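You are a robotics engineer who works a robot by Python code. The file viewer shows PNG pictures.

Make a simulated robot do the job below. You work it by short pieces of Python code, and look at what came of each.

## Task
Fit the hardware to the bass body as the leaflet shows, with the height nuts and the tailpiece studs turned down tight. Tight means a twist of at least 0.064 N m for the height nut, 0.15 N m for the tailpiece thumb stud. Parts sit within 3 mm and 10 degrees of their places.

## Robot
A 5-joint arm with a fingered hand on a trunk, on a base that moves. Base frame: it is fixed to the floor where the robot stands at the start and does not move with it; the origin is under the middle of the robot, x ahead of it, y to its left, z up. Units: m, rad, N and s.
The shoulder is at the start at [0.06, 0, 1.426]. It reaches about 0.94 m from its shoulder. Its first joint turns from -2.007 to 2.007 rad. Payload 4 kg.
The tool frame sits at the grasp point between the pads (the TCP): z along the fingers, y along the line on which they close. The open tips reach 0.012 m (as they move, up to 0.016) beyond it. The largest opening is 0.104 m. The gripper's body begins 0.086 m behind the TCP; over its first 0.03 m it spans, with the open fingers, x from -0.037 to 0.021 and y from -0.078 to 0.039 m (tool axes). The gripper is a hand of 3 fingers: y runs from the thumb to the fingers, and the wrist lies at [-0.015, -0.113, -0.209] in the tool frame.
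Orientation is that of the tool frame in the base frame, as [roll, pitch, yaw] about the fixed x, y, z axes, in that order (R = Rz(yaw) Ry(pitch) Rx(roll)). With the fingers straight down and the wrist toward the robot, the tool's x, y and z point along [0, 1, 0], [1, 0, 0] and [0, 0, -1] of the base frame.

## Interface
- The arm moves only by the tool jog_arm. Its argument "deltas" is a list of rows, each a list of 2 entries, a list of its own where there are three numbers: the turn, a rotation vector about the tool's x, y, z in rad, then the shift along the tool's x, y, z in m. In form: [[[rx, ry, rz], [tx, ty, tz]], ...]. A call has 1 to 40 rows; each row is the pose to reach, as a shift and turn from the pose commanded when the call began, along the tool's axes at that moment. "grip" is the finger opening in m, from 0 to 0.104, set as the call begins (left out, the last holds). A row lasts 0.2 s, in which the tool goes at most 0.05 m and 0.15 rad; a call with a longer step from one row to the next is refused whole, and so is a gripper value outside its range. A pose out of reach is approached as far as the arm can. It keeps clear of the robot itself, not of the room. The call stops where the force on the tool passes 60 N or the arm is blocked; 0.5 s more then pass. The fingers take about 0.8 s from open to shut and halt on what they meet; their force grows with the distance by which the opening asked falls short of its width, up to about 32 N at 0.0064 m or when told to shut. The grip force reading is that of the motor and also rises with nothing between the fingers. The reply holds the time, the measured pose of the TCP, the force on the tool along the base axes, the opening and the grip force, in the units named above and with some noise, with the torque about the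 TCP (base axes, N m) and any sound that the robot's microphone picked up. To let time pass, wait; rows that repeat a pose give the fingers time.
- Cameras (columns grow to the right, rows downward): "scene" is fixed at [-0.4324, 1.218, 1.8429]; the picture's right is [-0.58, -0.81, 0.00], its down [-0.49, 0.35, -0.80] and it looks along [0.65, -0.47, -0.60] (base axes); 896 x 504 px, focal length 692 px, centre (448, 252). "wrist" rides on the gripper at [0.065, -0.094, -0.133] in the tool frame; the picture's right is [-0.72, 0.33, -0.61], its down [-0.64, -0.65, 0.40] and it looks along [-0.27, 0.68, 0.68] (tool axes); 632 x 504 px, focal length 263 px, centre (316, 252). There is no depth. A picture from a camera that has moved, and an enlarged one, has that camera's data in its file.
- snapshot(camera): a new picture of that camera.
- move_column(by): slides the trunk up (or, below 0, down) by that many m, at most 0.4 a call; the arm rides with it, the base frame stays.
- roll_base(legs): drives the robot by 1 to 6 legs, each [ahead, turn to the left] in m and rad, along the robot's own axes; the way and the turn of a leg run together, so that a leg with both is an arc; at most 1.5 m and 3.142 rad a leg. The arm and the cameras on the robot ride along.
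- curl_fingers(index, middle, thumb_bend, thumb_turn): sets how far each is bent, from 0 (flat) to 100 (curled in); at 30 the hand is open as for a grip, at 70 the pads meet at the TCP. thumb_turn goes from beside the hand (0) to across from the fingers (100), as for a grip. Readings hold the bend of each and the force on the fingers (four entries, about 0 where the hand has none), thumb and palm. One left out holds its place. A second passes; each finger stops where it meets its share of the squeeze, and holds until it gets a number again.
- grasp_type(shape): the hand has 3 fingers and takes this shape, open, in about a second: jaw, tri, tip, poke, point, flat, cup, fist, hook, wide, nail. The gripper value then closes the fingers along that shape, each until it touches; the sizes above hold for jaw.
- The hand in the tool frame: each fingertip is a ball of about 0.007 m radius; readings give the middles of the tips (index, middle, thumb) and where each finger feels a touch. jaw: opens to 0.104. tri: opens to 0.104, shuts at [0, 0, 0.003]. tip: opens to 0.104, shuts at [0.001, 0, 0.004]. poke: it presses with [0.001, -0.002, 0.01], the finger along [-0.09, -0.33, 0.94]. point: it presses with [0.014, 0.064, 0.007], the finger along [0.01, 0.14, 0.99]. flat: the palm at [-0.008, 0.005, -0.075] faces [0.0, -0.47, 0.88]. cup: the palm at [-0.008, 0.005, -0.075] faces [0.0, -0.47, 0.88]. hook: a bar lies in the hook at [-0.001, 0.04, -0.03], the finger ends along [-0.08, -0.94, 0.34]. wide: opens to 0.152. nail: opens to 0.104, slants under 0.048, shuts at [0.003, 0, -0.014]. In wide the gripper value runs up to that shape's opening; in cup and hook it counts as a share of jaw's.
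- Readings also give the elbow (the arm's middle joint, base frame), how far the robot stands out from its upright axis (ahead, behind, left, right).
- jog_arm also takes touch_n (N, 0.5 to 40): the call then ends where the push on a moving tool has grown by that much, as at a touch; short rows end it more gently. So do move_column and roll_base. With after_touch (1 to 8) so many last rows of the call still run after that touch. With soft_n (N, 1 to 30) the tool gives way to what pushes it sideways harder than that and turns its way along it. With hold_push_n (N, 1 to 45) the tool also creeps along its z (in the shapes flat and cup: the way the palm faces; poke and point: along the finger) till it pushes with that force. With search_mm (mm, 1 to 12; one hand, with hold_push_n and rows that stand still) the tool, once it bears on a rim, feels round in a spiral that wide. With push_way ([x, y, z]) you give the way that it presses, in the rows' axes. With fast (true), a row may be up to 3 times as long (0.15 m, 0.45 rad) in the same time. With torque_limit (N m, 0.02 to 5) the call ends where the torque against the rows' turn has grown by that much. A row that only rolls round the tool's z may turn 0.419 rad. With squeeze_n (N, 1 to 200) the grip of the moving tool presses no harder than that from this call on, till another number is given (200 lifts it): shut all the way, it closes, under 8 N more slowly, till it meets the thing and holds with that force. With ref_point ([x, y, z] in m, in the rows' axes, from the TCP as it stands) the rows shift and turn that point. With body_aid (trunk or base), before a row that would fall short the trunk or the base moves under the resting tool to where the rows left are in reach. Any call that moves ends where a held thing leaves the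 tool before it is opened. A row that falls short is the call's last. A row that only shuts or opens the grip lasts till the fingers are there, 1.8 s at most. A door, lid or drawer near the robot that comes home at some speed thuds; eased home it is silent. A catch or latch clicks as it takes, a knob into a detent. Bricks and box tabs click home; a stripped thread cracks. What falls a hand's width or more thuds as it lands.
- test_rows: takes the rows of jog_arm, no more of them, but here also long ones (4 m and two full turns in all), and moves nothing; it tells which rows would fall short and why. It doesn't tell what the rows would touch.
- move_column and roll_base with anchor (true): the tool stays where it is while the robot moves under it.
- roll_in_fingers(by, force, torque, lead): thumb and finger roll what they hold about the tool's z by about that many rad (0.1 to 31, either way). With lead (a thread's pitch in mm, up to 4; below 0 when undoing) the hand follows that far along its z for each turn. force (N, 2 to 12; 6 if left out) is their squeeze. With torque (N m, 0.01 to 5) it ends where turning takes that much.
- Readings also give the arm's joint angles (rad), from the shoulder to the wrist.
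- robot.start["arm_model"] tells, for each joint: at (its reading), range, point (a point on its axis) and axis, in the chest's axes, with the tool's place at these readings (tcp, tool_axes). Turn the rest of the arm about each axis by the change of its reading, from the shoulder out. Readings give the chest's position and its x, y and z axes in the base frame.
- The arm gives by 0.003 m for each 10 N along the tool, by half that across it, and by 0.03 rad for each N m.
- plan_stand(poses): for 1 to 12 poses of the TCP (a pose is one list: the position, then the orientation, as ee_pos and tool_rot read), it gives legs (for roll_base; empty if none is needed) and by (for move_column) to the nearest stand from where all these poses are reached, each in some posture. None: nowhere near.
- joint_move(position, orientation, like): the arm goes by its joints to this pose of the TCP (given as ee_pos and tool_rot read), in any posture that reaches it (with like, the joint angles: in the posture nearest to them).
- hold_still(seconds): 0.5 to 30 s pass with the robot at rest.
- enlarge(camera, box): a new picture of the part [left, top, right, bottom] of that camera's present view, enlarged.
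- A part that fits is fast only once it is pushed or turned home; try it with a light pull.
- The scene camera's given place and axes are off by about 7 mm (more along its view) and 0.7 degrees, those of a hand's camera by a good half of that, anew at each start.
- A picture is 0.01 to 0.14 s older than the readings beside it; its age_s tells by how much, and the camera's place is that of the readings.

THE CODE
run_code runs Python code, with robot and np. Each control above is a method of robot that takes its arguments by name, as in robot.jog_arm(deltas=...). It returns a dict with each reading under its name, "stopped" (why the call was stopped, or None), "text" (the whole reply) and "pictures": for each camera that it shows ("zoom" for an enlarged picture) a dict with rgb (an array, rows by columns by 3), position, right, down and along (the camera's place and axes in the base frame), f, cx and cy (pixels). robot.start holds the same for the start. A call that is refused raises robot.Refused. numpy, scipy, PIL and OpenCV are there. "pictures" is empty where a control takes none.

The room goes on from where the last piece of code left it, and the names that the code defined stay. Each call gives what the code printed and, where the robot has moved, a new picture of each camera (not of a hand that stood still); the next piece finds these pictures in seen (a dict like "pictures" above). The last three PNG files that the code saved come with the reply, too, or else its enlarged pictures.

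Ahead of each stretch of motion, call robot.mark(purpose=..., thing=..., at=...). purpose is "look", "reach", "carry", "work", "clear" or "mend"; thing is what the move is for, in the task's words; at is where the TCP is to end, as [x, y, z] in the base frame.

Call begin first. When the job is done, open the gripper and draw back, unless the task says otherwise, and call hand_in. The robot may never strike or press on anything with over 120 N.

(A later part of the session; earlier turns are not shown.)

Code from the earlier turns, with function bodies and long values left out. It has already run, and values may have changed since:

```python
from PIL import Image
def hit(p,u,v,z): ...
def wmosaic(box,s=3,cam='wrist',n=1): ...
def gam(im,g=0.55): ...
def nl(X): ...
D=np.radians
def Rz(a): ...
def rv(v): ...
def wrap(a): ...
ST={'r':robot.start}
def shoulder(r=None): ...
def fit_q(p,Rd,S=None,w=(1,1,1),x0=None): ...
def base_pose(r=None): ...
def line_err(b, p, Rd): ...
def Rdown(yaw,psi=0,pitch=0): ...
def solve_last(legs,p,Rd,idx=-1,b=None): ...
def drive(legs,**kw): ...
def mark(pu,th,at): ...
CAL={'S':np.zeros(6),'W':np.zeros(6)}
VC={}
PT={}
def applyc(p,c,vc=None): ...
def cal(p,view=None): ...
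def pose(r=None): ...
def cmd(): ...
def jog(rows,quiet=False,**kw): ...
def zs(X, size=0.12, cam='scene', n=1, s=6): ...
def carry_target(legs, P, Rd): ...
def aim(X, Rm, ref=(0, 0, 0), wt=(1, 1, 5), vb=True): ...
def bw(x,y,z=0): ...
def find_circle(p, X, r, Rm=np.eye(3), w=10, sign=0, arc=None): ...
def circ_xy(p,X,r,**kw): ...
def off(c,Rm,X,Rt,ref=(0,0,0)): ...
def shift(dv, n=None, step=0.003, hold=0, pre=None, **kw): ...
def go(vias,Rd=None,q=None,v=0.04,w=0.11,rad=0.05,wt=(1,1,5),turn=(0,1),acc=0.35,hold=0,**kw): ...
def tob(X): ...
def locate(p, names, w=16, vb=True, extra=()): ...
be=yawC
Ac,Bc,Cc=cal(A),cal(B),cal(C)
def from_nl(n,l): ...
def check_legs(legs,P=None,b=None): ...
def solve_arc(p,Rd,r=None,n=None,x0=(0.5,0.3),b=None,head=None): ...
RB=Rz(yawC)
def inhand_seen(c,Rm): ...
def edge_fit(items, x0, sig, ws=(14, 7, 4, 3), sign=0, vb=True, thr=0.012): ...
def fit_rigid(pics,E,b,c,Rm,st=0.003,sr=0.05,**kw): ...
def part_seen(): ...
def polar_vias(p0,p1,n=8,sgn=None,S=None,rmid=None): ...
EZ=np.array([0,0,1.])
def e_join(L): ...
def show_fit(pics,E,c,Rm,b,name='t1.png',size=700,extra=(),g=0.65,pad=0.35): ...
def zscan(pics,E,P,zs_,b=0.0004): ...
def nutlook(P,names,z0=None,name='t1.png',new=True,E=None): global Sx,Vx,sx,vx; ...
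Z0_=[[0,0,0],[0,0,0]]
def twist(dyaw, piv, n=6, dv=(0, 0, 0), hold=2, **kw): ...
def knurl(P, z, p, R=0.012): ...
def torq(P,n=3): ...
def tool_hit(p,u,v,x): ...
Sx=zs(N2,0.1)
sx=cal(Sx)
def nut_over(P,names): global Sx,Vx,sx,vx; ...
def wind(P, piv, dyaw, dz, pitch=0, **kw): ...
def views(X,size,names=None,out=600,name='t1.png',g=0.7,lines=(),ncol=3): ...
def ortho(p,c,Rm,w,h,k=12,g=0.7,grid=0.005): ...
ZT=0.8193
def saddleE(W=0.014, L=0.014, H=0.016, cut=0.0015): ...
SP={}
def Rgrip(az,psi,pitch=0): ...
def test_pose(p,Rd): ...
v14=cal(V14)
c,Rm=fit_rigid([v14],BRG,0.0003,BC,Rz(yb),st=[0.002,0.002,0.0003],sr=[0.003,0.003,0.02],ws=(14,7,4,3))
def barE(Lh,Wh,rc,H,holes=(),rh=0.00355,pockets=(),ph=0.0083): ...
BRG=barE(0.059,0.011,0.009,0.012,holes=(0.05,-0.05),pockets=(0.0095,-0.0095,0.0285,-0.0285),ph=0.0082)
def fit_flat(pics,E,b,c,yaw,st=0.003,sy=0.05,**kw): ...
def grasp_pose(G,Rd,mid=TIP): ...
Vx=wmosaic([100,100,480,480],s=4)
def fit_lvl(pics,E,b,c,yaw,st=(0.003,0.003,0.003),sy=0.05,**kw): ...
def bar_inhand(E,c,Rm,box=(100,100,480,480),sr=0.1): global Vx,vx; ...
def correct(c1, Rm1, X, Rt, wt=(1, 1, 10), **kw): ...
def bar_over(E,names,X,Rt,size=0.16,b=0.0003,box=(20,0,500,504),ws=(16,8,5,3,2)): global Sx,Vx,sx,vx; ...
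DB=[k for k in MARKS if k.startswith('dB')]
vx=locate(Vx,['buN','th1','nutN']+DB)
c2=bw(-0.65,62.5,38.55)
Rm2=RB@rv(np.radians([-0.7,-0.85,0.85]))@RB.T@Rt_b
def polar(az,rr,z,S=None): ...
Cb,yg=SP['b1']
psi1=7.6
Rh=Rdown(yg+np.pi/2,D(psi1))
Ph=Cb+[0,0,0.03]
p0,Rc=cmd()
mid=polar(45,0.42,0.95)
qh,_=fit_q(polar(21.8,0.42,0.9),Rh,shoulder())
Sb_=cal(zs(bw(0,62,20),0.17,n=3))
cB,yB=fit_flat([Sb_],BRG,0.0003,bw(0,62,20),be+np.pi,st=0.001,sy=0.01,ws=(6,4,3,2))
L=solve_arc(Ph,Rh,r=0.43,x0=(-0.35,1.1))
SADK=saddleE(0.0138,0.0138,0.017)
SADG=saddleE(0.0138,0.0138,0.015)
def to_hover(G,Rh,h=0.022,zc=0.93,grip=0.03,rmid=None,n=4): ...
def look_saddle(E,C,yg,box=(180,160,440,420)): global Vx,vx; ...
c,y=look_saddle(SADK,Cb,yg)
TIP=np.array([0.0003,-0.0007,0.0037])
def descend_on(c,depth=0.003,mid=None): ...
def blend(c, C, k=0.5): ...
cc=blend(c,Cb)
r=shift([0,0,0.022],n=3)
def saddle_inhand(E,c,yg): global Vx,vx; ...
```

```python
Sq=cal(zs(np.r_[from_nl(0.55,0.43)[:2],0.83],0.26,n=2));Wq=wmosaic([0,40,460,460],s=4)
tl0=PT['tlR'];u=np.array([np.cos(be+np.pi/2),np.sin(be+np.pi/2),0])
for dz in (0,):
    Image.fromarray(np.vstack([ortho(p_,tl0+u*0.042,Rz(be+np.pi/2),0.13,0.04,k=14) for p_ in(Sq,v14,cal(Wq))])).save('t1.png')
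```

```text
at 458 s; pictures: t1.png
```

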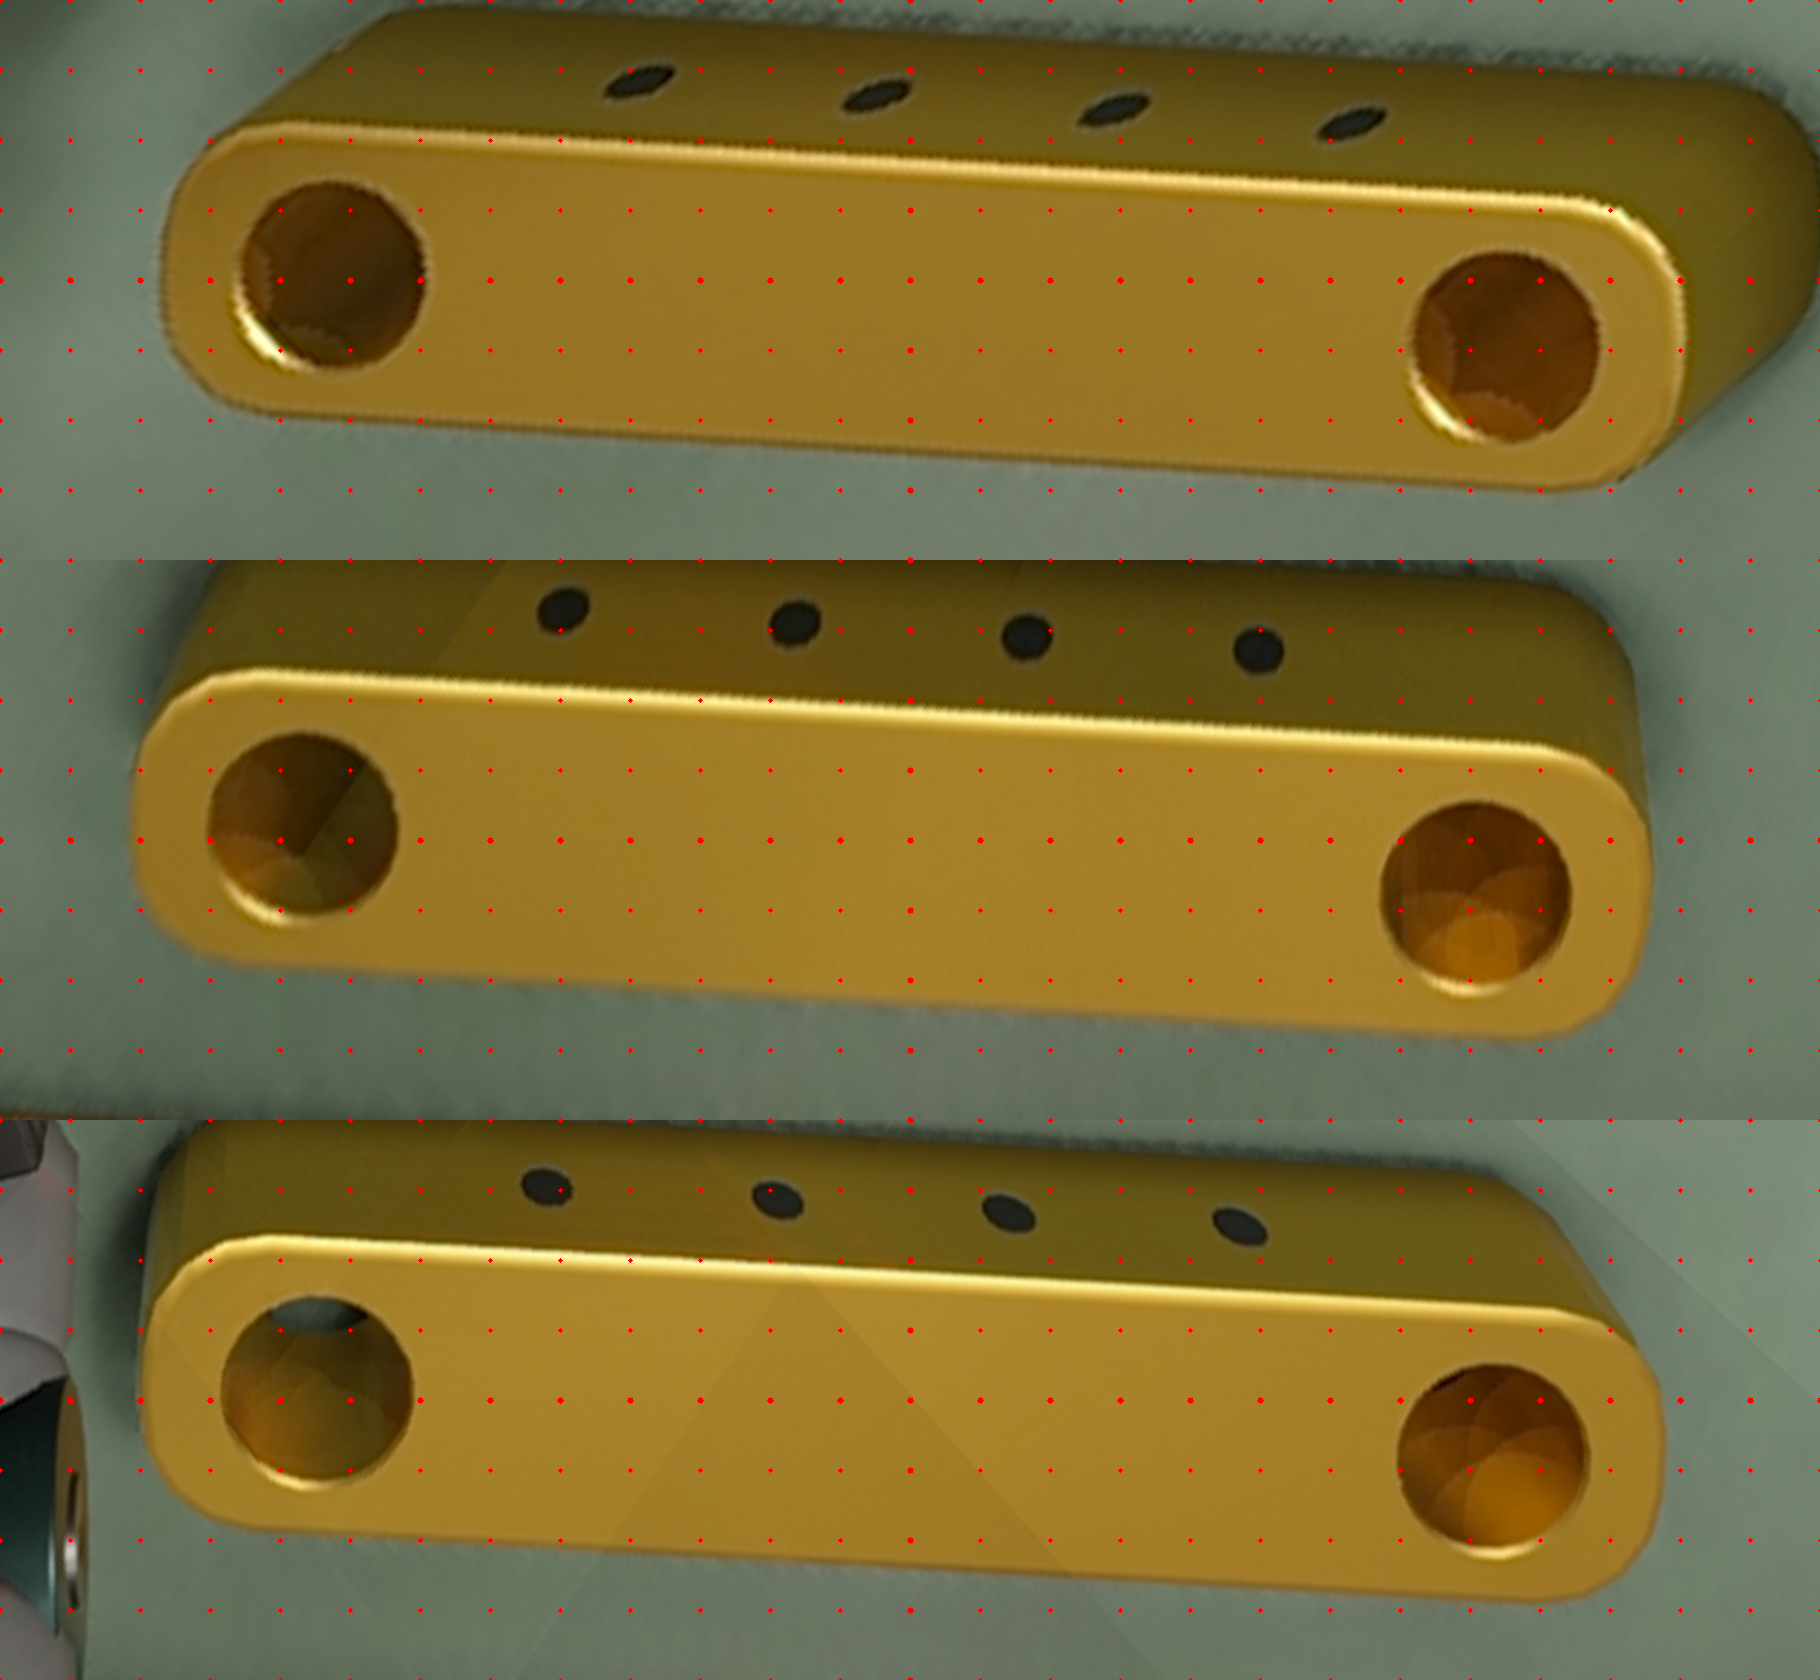

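```python
TAIL=barE(0.055,0.011,0.009,0.014,holes=(0.042,-0.042),rh=0.0069)
cT=tl0+u*0.042;cT[2]=ZT+0.014;cT+=Rz(be)@np.array([0.002,0.0005,0])
cT,yT=fit_flat([Sq],TAIL,0.0008,cT,be+D(86.7),ws=(10,6,4,3,2));print(nl(cT),np.degrees(yT-be))
WM={'tl1':(cT+Rz(yT)[:,0]*0.042,0.0068),'tl2':(cT-Rz(yT)[:,0]*0.042,0.0068)}
K1=hit(Bc,961,542,ZT+0.015)
for nm,X,r_ in(('K1',K1,0.0077),('K2',np.r_[PT['K2'][:2],ZT+0.015],0.0077)):
    o=circ_xy(Sq,X,r_,w=8);print(nm,o[0],o[1:3]);WM[nm]=(o[0],o[1])
def locate_w(p,names,w=20):
    c=cal(p);O=[]
    for n in names:
        o=find_circle(c,*WM[n],w=w)
        if o is not None and o[2]>0.2: O.append((WM[n][0],o[0]));print(n,round(o[1]*1000,2),round(o[2],2),end='; ')
    return locate(p,[],extra=O)
wq=locate_w(Wq,['tl1','tl2','K1'])
c,Rm=part_seen()
c2,Rm2=fit_rigid([wq,Sq],SADK,0.0005,c,Rm,st=0.002,sr=0.03,ws=(10,6,4,3,2));ih0=ST['ih'];inhand_seen(c2,Rm2);print(np.degrees(Rm2[2,:2]))
show_fit([wq,Sq],SADK,c2,Rm2,0.0005,size=700,pad=0.8)
```

```text
edge fit n 118 inl 77 med 0.53 sd [0.08 0.13 2.42]
[0.5599 0.4357] 86.74971644723304
K1 [0.3905 0.5251 0.8343] (np.float64(0.008085), np.float64(0.35382414536109913))
Traceback (most recent call last):
  File "code144", line 7, in <module>
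    o=circ_xy(Sq,X,r_,w=8);print(nm,o[0],o[1:3]);WM[nm]=(o[0],o[1])
                                    ~^^^
TypeError: 'NoneType' object is not subscriptable
at 458 s; pictures: none, as the robot has not moved
```

```python
def locate_w(p,names,w=20):
    c=cal(p);O=[]
    for n in names:
        o=find_circle(c,*WM[n],w=w)
        if o is not None and o[2]>0.2: O.append((WM[n][0],o[0]));print(n,round(o[1]*1000,2),round(o[2],2),end='; ')
    return locate(p,[],extra=O)
wq=locate_w(Wq,['tl1','tl2','K1'])
c,Rm=part_seen()
c2,Rm2=fit_rigid([wq,Sq],SADK,0.0005,c,Rm,st=0.002,sr=0.03,ws=(10,6,4,3,2));ih0=ST['ih'];inhand_seen(c2,Rm2);print(np.degrees(Rm2[2,:2]))
show_fit([wq,Sq],SADK,c2,Rm2,0.0005,size=700,pad=0.8)
show_fit([wq,Sq],TAIL,cT,Rz(yT),0.0008,size=800,pad=0.1,name='t2.png')
```

```text
tl1 6.73 0.36; tl2 6.73 0.36; K1 7.84 0.41;   locate [ 0.3   0.84 -0.03  0.19 -0.04  0.46] res [-0.2 -0.1 -0.6 -0.4  0.7  0.3]
edge fit n 79 inl 75 med 0.21 sd [ 0.2   0.11  0.21  9.51 13.76 11.31]
in hand (seen) mm [ 0.37 -0.12  0.09] [-11.47  -1.39 177.4 ] lag mm [-0.47 -0.42  1.21]
[ 0.712  -0.1357]
at 458 s; pictures: t1.png, t2.png
```

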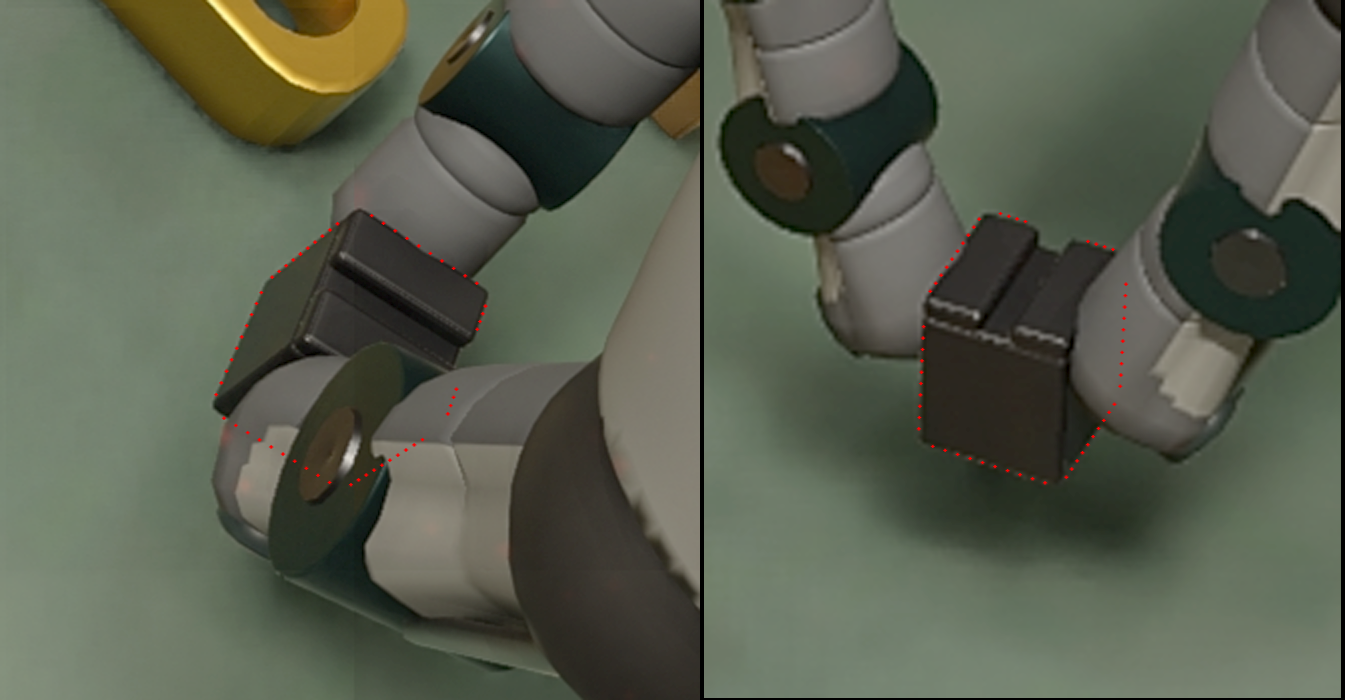

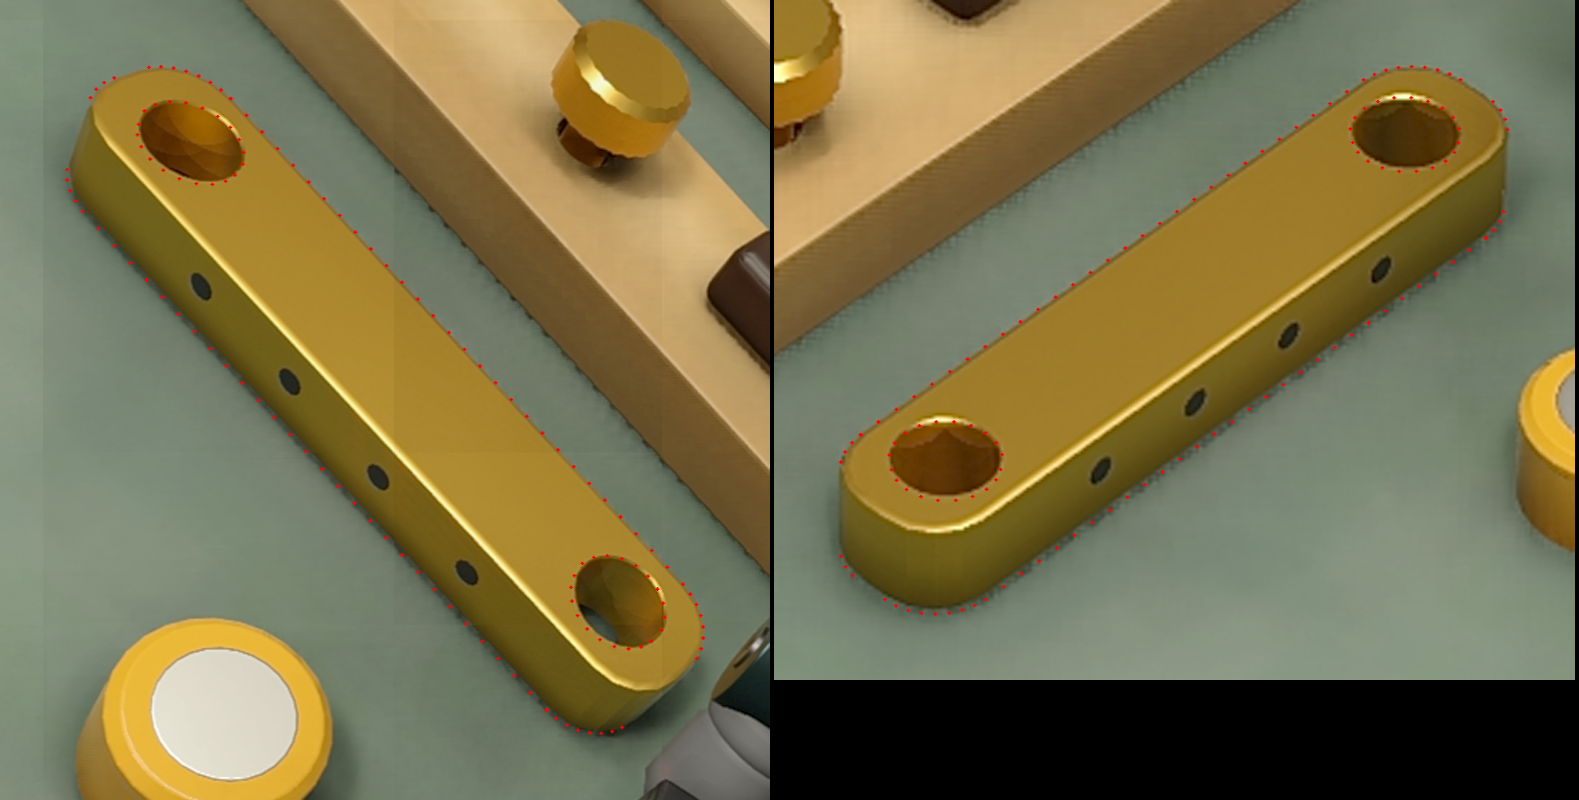

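```python
POCK={i+1:tob(cB)[:2]+[x,0] for i,x in enumerate((28.5,9.5,-9.5,-28.5))};print(POCK)
def carry_to(X,Rt,L0,r=None,n=None,head=None,zc=0.93,pre=True):
    # lift, set the arm as it will be needed, drive
    t,Q=ST['ih'];Rp_=Rt@Q.T;Pp=X-Rp_@t
    L=solve_arc(Pp,Rp_,r=r,n=n,head=head,x0=L0)
    pc,Rc_=carry_target(L,np.r_[Pp[:2],zc],Rp_);p0,Rc=cmd();print('arm to',nl(pc));check_legs(L,pc if pre else p0)
    return L,pc,Rc_,Pp,Rp_
X3=bw(*POCK[3],20+17+3);Rt_s=RB@Rz(np.pi)
L,pc,Rc_,Pp,Rp_=carry_to(X3,Rt_s,(0.72,0.0),r=0.46)
```

```text
{1: array([28.3119, 62.4455]), 2: array([ 9.3119, 62.4455]), 3: array([-9.6881, 62.4455]), 4: array([-28.6881,  62.4455])}
legs [[0.72, 0.0]] [-0.0004  0.027 ]
base nl [0.1152 0.849 ] head 91.5 r 0.487 q1 -81.6
arm to [0.6119 0.2729]
  clear {'legL': 0.126, 'legR': 0.157, 'wall': 0.17, 'edge': 0.144, 'stool': 0.342}
  hand nl [[0.61, 0.27], [0.61, 0.45], [0.6, 0.63], [0.6, 0.81], [0.59, 0.99]]
at 458 s; pictures: none, as the robot has not moved
```

```python
L=solve_last([[0.72,0.0]],Pp,Rp_);pc,Rc_=carry_target(L,np.r_[Pp[:2],0.93],Rp_);p0,Rc=cmd()
r=go([p0+[0,0,0.04],pc],Rd=Rc_,rad=0.03,turn=(0.2,1))
r=drive(L);print(line_err(base_pose(),Pp,Rp_))
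p,q=aim(X3,Rt_s,wt=(1,1,3))
r=go([p+[0,0,0.012],p],q=q,rad=0.008,v=0.02)
def pocket_lines(i,z=20,h=8.2): x,y_=POCK[i];return np.array([bw(x+a*h,y_+b*h,z) for a,b in((1,1),(1,-1),(-1,-1),(-1,1),(1,1))])
def saddle_over(E,H,i,Rt,names=None):
    global Vx,Sx,vx,sx
    X=bw(*POCK[i],20+H)
    Vx=wmosaic([20,60,520,504],s=4);Sx=zs(X,0.07,n=2);vx=locate(Vx,names or ['buN','buF','th1','th2']+DB);sx=cal(Sx)
    c,Rm=part_seen();print('by hand:',end=' ');off(c,Rm,X,Rt)
    c1,Rm1=fit_rigid([vx,sx],E,0.0005,c,Rm,st=0.0005,sr=0.03,ws=(10,6,4,3,2));print('both:',end=' ');off(c1,Rm1,X,Rt)
    print('bottom',np.round(tob(c1-Rm1[:,2]*H/1000)-np.r_[POCK[i],20],2))
    show_fit([vx,sx],E,c1,Rm1,0.0005,extra=[pocket_lines(j) for j in POCK if abs(j-i)<2],size=850,pad=0.15)
    return c1,Rm1
c1,Rm1=saddle_over(SADK,17,3,Rt_s)
```

```text
legs [[0.719, 0.0]] err [0.]
base nl [0.1152 0.849 ] head 91.5 r 0.487 q1 -81.6
t 459.3 p [0.5278 0.4123 0.931 ] yawY 11.75 z [-0.0177  0.1267] F [-0.4, -0.2, -0.5] T [-0.02, 0.01, -0.02] gap 0.0107 gf 7.5 ff [7.5, 0.0, 0.0, 0.0, 7.5, 0.0] | touch: [[0.0009, 0.0061, 0.0043], -, [0.0, -0.0081, 0.0024]]
t 463.6 p [0.3358 1.1134 0.9317] yawY 11.87 z [-0.0188  0.1255] F [-0.9, -0.2, -0.6] T [0.01, 0.02, 0.03] gap 0.0092 gf 7.8 ff [7.2, 0.0, 0.0, 0.0, 7.2, 0.0] | touch: [[0.0007, 0.0056, 0.0032], -, [0.0007, -0.0077, 0.0027]]
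  base [-0.0952  0.8582  1.8397] [0.1142 0.8559] 91.47769832651953
-0.006938804749792901
aim [0.3371 1.1059 0.9044] resid deg [-0.53 -0.2  -0.05]
t 464.8 p [0.3372 1.1062 0.9033] yawY 11.72 z [-0.01    0.1192] F [-0.1, -0.3, -0.4] T [0.03, 0.0, -0.05] gap 0.0092 gf 8.0 ff [7.4, 0.0, 0.1, 0.0, 7.4, 0.0] | touch: [[0.0012, 0.0067, 0.0037], -, [0.0011, -0.0077, 0.0027]]
  miss th1
  miss th2
  miss dB11
  miss dB20
  miss dB21
  miss dB30
  miss dB31
  locate [-0.16  0.02  0.5   0.12 -0.09 -0.05] res [ 0.1  0.1 -0.  -0.4 -0.1  0.   0.1  0.1 -0.   0. ]
by hand: off mm (body axes) [ 0.66 -0.17  3.09] deg [-0.61 -0.03  0.05]
edge fit n 34 inl 29 med 0.37 sd [ 0.55  0.19  0.51 16.86 52.24 21.58]
both: off mm (body axes) [ 1.96 -0.45  3.01] deg [ 5.22 13.04  0.84]
bottom [-1.88  1.05  3.51]
at 465 s; pictures: scene, wrist, t1.png
```

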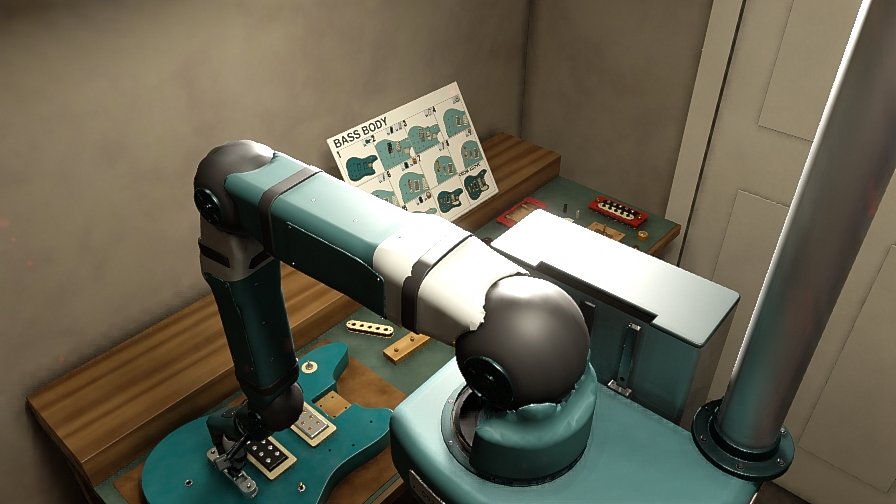

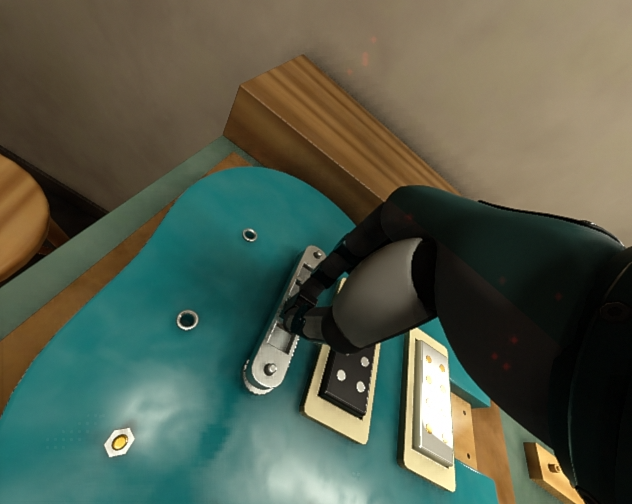

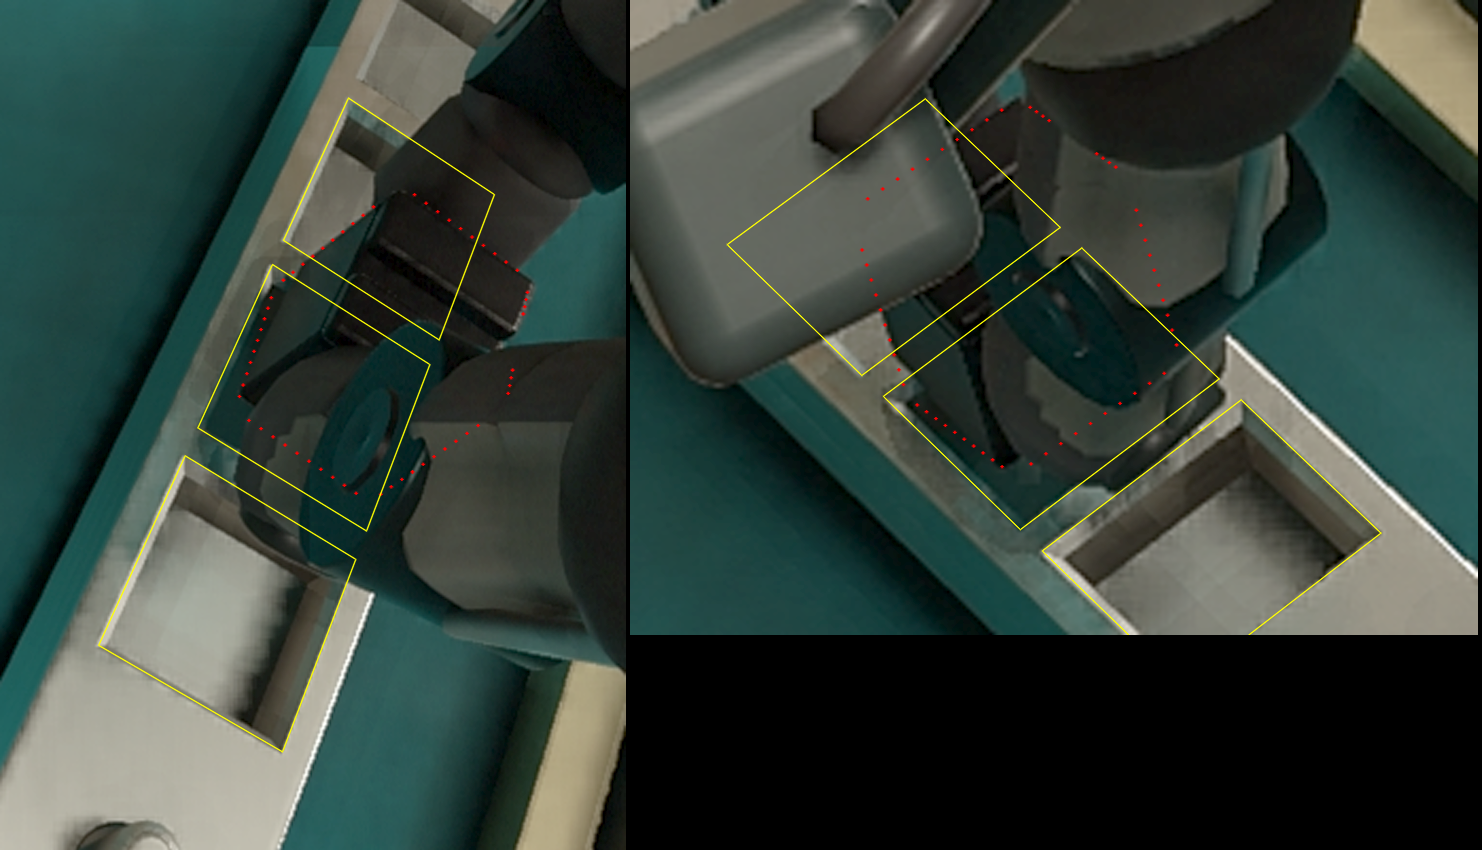

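```python
print(ST['r']['fingertips'])
Wd=wmosaic([250,260,360,370],s=6,n=4);wd=applyc(Wd,CAL['W'],VC['now'])
c,Rm=part_seen()
show_fit([wd],SADK,c,Rm,0.0005,size=900,pad=0.25,g=0.4,extra=[pocket_lines(3)])
show_fit([wq],SADK,c2,Rm2,0.0005,size=900,pad=0.25,g=0.5,name='t2.png')
```

```text
[[0.0011, 0.0102, 0.0048], [-0.0084, -0.0017, -0.0593], [0.0005, -0.0147, 0.0028]]
at 465 s; pictures: t1.png, t2.png
```

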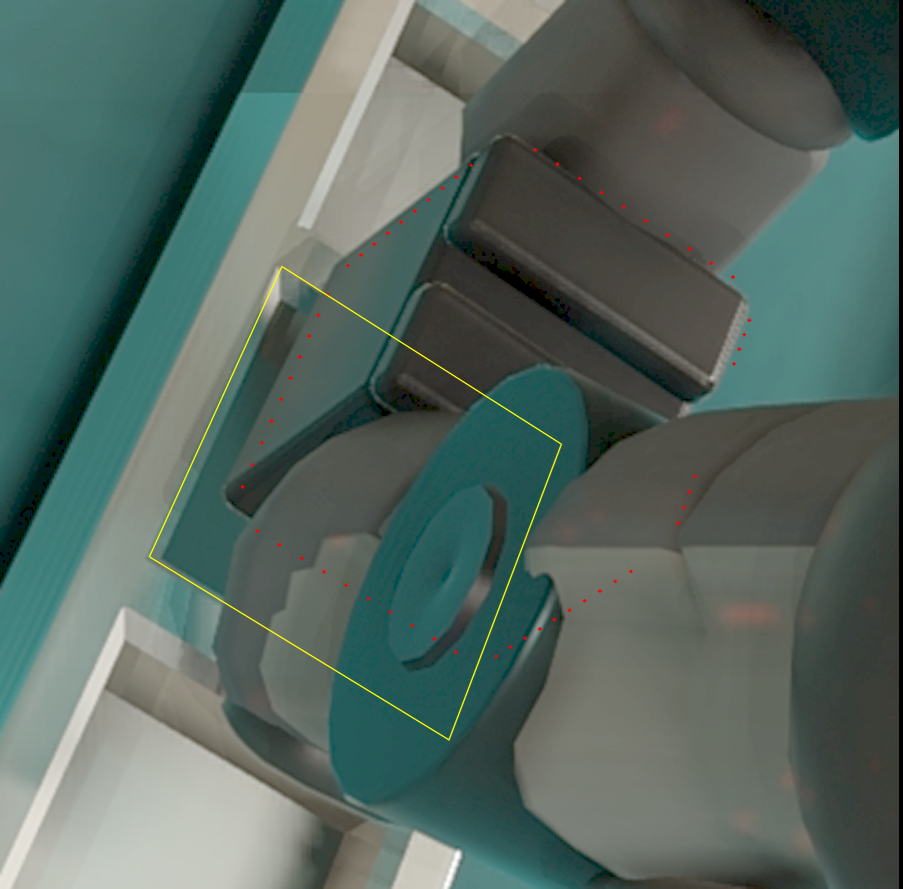

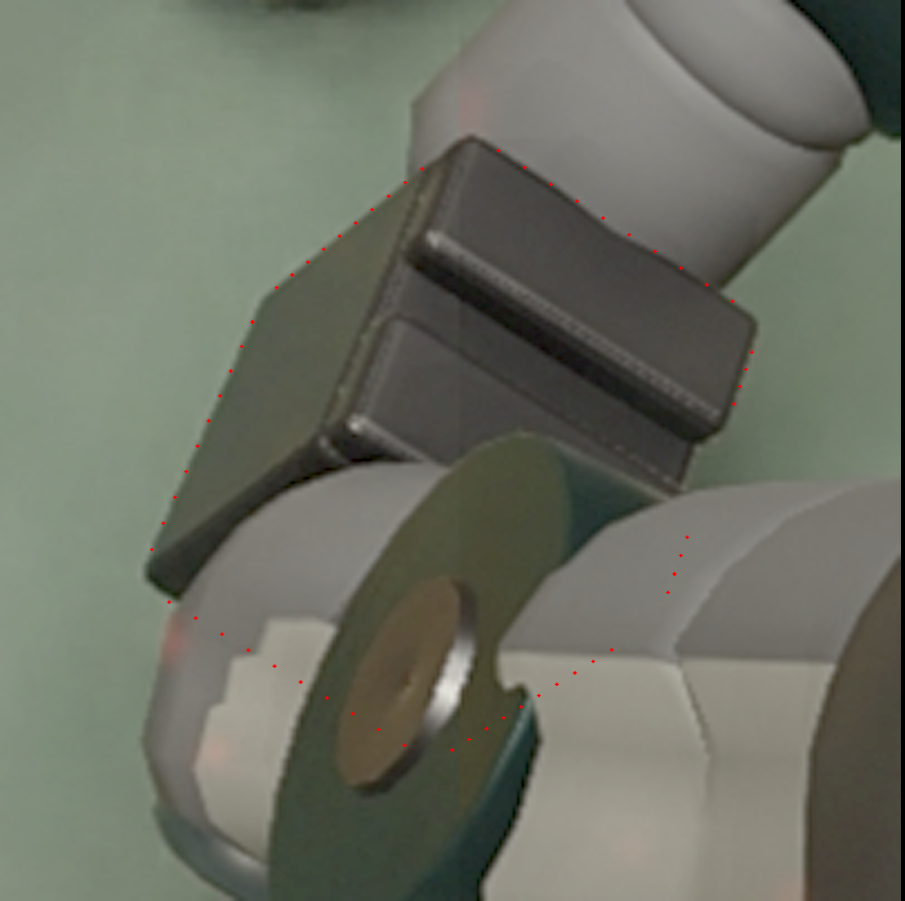

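```python
def saddle_over(E,H,i,Rt,names=None,new=True):
    global Vx,vx,Wd,wd
    X=bw(*POCK[i],20+H)
    if new:
        Vx=wmosaic([20,60,520,504],s=4);Wd=wmosaic([250,260,360,370],s=6,n=4)
    vx=locate(Vx,names or ['buN','buF']+DB[:4],vb=False);wd=applyc(Wd,CAL['W'],VC['now']);wd['rgb']=gam(wd['rgb'],0.6)
    c,Rm=part_seen();print('by hand:',end=' ');off(c,Rm,X,Rt)
    v=c-wd['position'];v/=np.linalg.norm(v);a=np.cross(v,EZ);a/=np.linalg.norm(a);b=np.cross(v,a)
    fn=lambda x:(E,c+x[0]*a+x[1]*b,rv(x[2:])@Rm,0.0005)
    x=edge_fit([(wd,fn)],np.zeros(5),np.array([0.001,0.001,0.008,0.008,0.015]),ws=(8,5,3,2),thr=0.006);_,c1,Rm1,_=fn(x)
    print('seen:',end=' ');off(c1,Rm1,X,Rt)
    print('bottom',np.round(tob(c1-Rm1[:,2]*H/1000)-np.r_[POCK[i],20],2))
    show_fit([wd],E,c1,Rm1,0.0005,extra=[pocket_lines(i)],size=800,pad=0.25,g=0.7)
    return c1,Rm1
c1,Rm1=saddle_over(SADK,17,3,Rt_s,new=False)
```

```text
by hand: off mm (body axes) [ 0.66 -0.17  3.09] deg [-0.61 -0.03  0.05]
edge fit n 34 inl 29 med 0.44 sd [ 0.1   0.08  6.74  7.69 15.53]
seen: off mm (body axes) [0.48 0.33 2.78] deg [-0.61 -0.09 -0.54]
bottom [0.51 0.15 2.78]
at 465 s; pictures: t1.png
```

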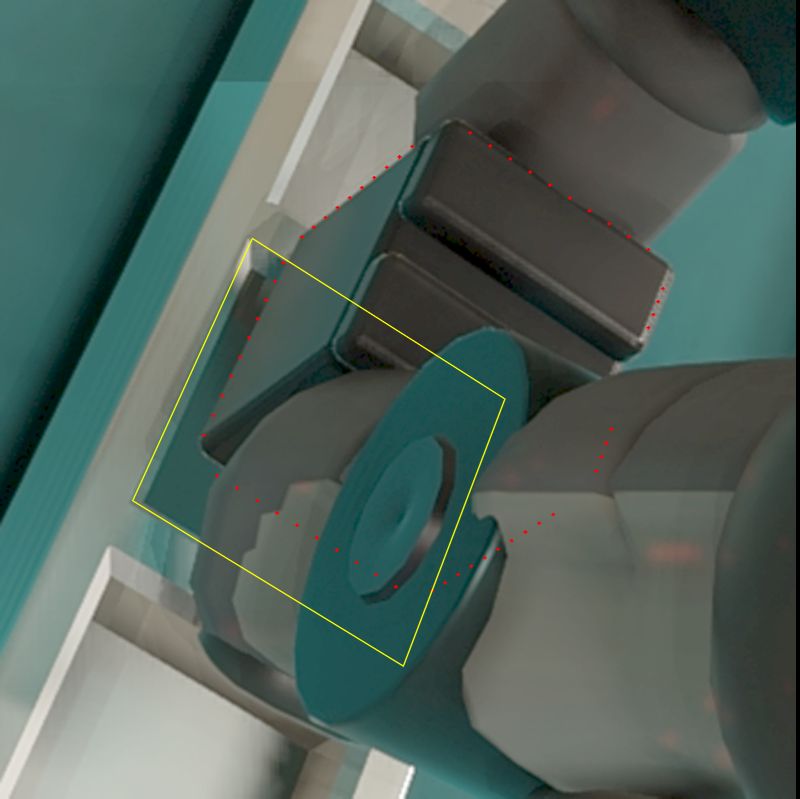

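```python
r=shift([0,0,-0.012],step=0.0015,pre=RB@np.array([-0.0003,-0.0003,0]),touch_n=2.5);print(r['fingertips'])
c1,Rm1=saddle_over(SADK,17,3,Rt_s)
```

```text
t 467.0 p [0.338  1.1057 0.8954] yawY 11.72 z [-0.01    0.1192] F [-1.3, -0.4, 0.9] T [0.01, 0.01, 0.0] gap 0.0086 gf 7.2 ff [8.5, 0.1, 0.2, 0.1, 8.2, 0.0] STOPPED: stopped in row 8: the force on the tool changed by as much as was asked; the commanded pose now lies on the row's line, as far along as the tool got | touch: [[0.0009, 0.006, 0.0046], -, [0.0011, -0.0081, 0.0027]] / stopped in row 8: the force on the tool changed by as much as was asked; the commanded pose now lies on the row's line, as far along as the tool got
[[0.0011, 0.0102, 0.0048], [-0.0084, -0.0017, -0.0593], [0.0005, -0.0147, 0.0028]]
by hand: off mm (body axes) [ 0.24 -0.57 -6.12] deg [-0.6  -0.02  0.07]
edge fit n 32 inl 30 med 0.2 sd [0.09 0.06 7.37 7.62 9.71]
seen: off mm (body axes) [ 0.1   0.07 -6.45] deg [-1.52  0.24 -0.08]
bottom [ 0.02 -0.38 -6.44]
at 467 s; pictures: scene, wrist, t1.png
```

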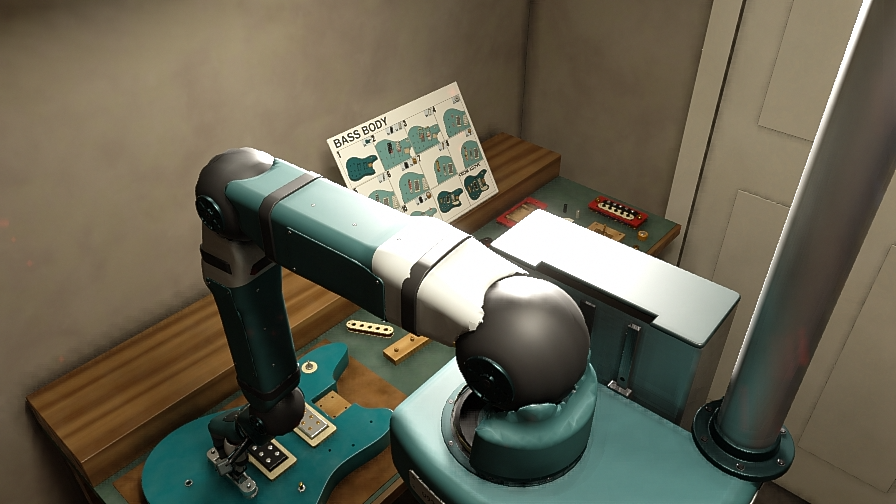

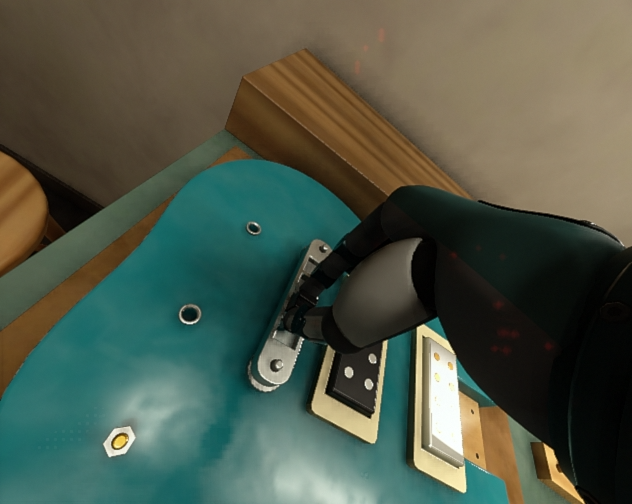

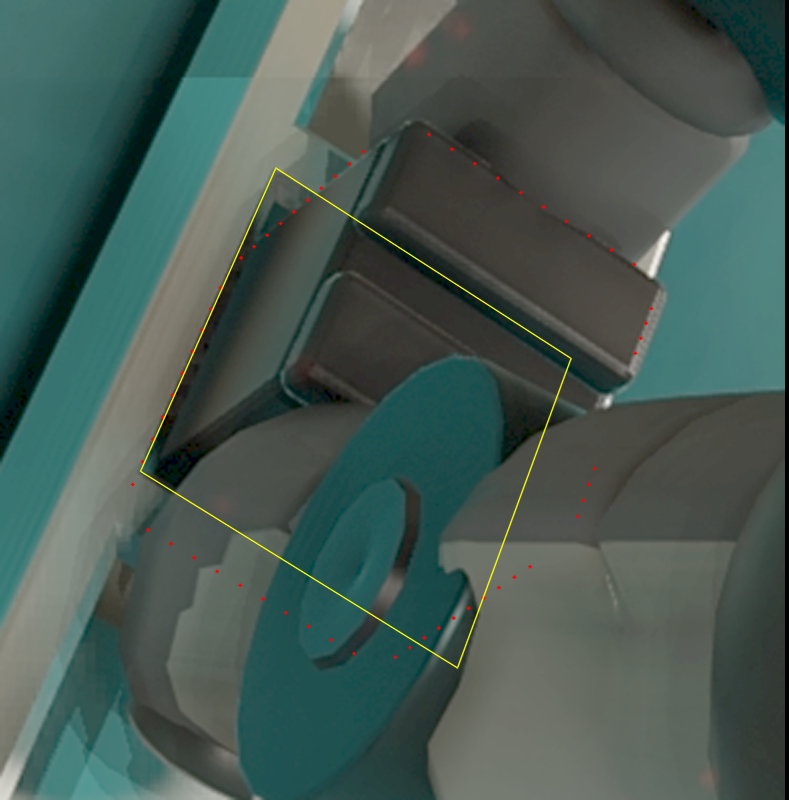

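```python
mark('clear','black saddle',bw(*POCK[3],70))
r=jog([Z0_]*1,grip=0.021,squeeze_n=200)
Cg,yg=SP['g2'];Rh=Rdown(yg+np.pi/2,0);Ph=Cg+[0,0,0.03]
L=solve_last([[-0.77,0.0]],Ph,Rh);pc,Rc_=carry_target(L,np.r_[Ph[:2],0.935],Rh);check_legs(L,pc)
mark('reach','gold saddle',Cg)
p0,Rc=cmd();r=go([p0+[0,0,0.035],pc],Rd=Rc_,rad=0.02,turn=(0.25,1))
r=drive(L);print(line_err(base_pose(),Ph,Rh))
r=to_hover(Cg-[0,0,0.003],Rh,grip=0.028)
Sb_=cal(zs(bw(0,62,20),0.17,n=3))
def check_bridge(done,name='t2.png'):
    global cB,yB,POCK,Sb_
    Sb_=cal(zs(bw(0,62,20),0.17,n=3))
    cB,yB=fit_flat([Sb_],BRG,0.0003,cB,yB,st=0.001,sy=0.01,ws=(4,3,2));print('bridge',tob(cB),np.degrees(wrap(yB-np.pi-np.arctan2(RB[1,0],RB[0,0]))))
    POCK={i+1:tob(cB-Rz(yB)[:,0]*x/1000)[:2] for i,x in enumerate((28.5,9.5,-9.5,-28.5))}
    ex_=[]
    for i,H in done.items():
        x,y_=POCK[i];ex_.append(np.array([bw(x+a*6.6,y_+b*6.6,14+H) for a,b in((1,1),(1,-1),(-1,-1),(-1,1),(1,1))]))
    show_fit([Sb_],BRG,cB,Rz(yB),0.0003,size=900,pad=0.12,extra=ex_,name=name)
check_bridge({3:17})
c,y=look_saddle(SADG,Cg,yg)
```

```text
t 468.3 p [0.3381 1.1057 0.895 ] yawY 11.72 z [-0.01    0.1192] F [-0.1, 0.7, -0.3] T [0.01, 0.02, 0.01] gap 0.0208 gf 0.0 ff [0.1, 0.0, 0.1, 0.0, 0.0, 0.1] | mean force: [-0.14, -0.07, 0.45]
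legs [[-0.791, 0.0]] err [-0.]
base nl [0.1355 0.0648] head 91.5 r 0.548 q1 -93.5
  clear {'legL': 0.123, 'legR': 0.112, 'wall': 0.105, 'edge': 0.142, 'stool': 0.337}
  hand nl [[0.66, 0.9], [0.67, 0.7], [0.67, 0.5], [0.68, 0.3], [0.68, 0.11]]
t 469.9 p [0.4255 1.031  0.9353] yawY 10.44 z [-0.0004 -0.0011] F [0.4, 0.2, 0.3] T [0.0, 0.0, 0.0] gap 0.0208 gf 0.1 ff [0.0, 0.0, 0.0, 0.1, 0.0, 0.0] | 
t 474.2 p [0.6355 0.2778 0.935 ] yawY 10.67 z [-0.0024 -0.0015] F [0.1, 0.3, -0.1] T [0.01, 0.03, 0.01] gap 0.0208 gf 0.1 ff [0.0, 0.0, 0.0, 0.0, 0.0, 0.0] | 
  base [0.1155 0.1047 1.8451] [0.1373 0.0738] 91.78624379767072
-0.009088711656457443
resid deg [-0.65 -0.11 -0.  ]
t 475.5 p [0.6372 0.2674 0.8575] yawY 10.21 z [ 0.0008 -0.008 ] F [-0.7, -0.5, 0.4] T [0.0, 0.0, 0.02] gap 0.0270 gf 0.0 ff [0.0, 0.0, 0.0, 0.0, 0.1, 0.0] | 
edge fit n 184 inl 165 med 0.28 sd [0.05 0.03 1.01]
bridge [-0.0873 62.459  20.    ] -0.008300797184118152
edge fit n 48 inl 46 med 0.13 sd [0.3  0.12 0.47 8.27]
seen - known [ 1.59  0.36 -0.55] yaw -0.26 in tool [-0.25 -0.64 24.27] tool yaw - groove 90.24
at 475 s; pictures: scene, wrist, t2.png, t1.png
```

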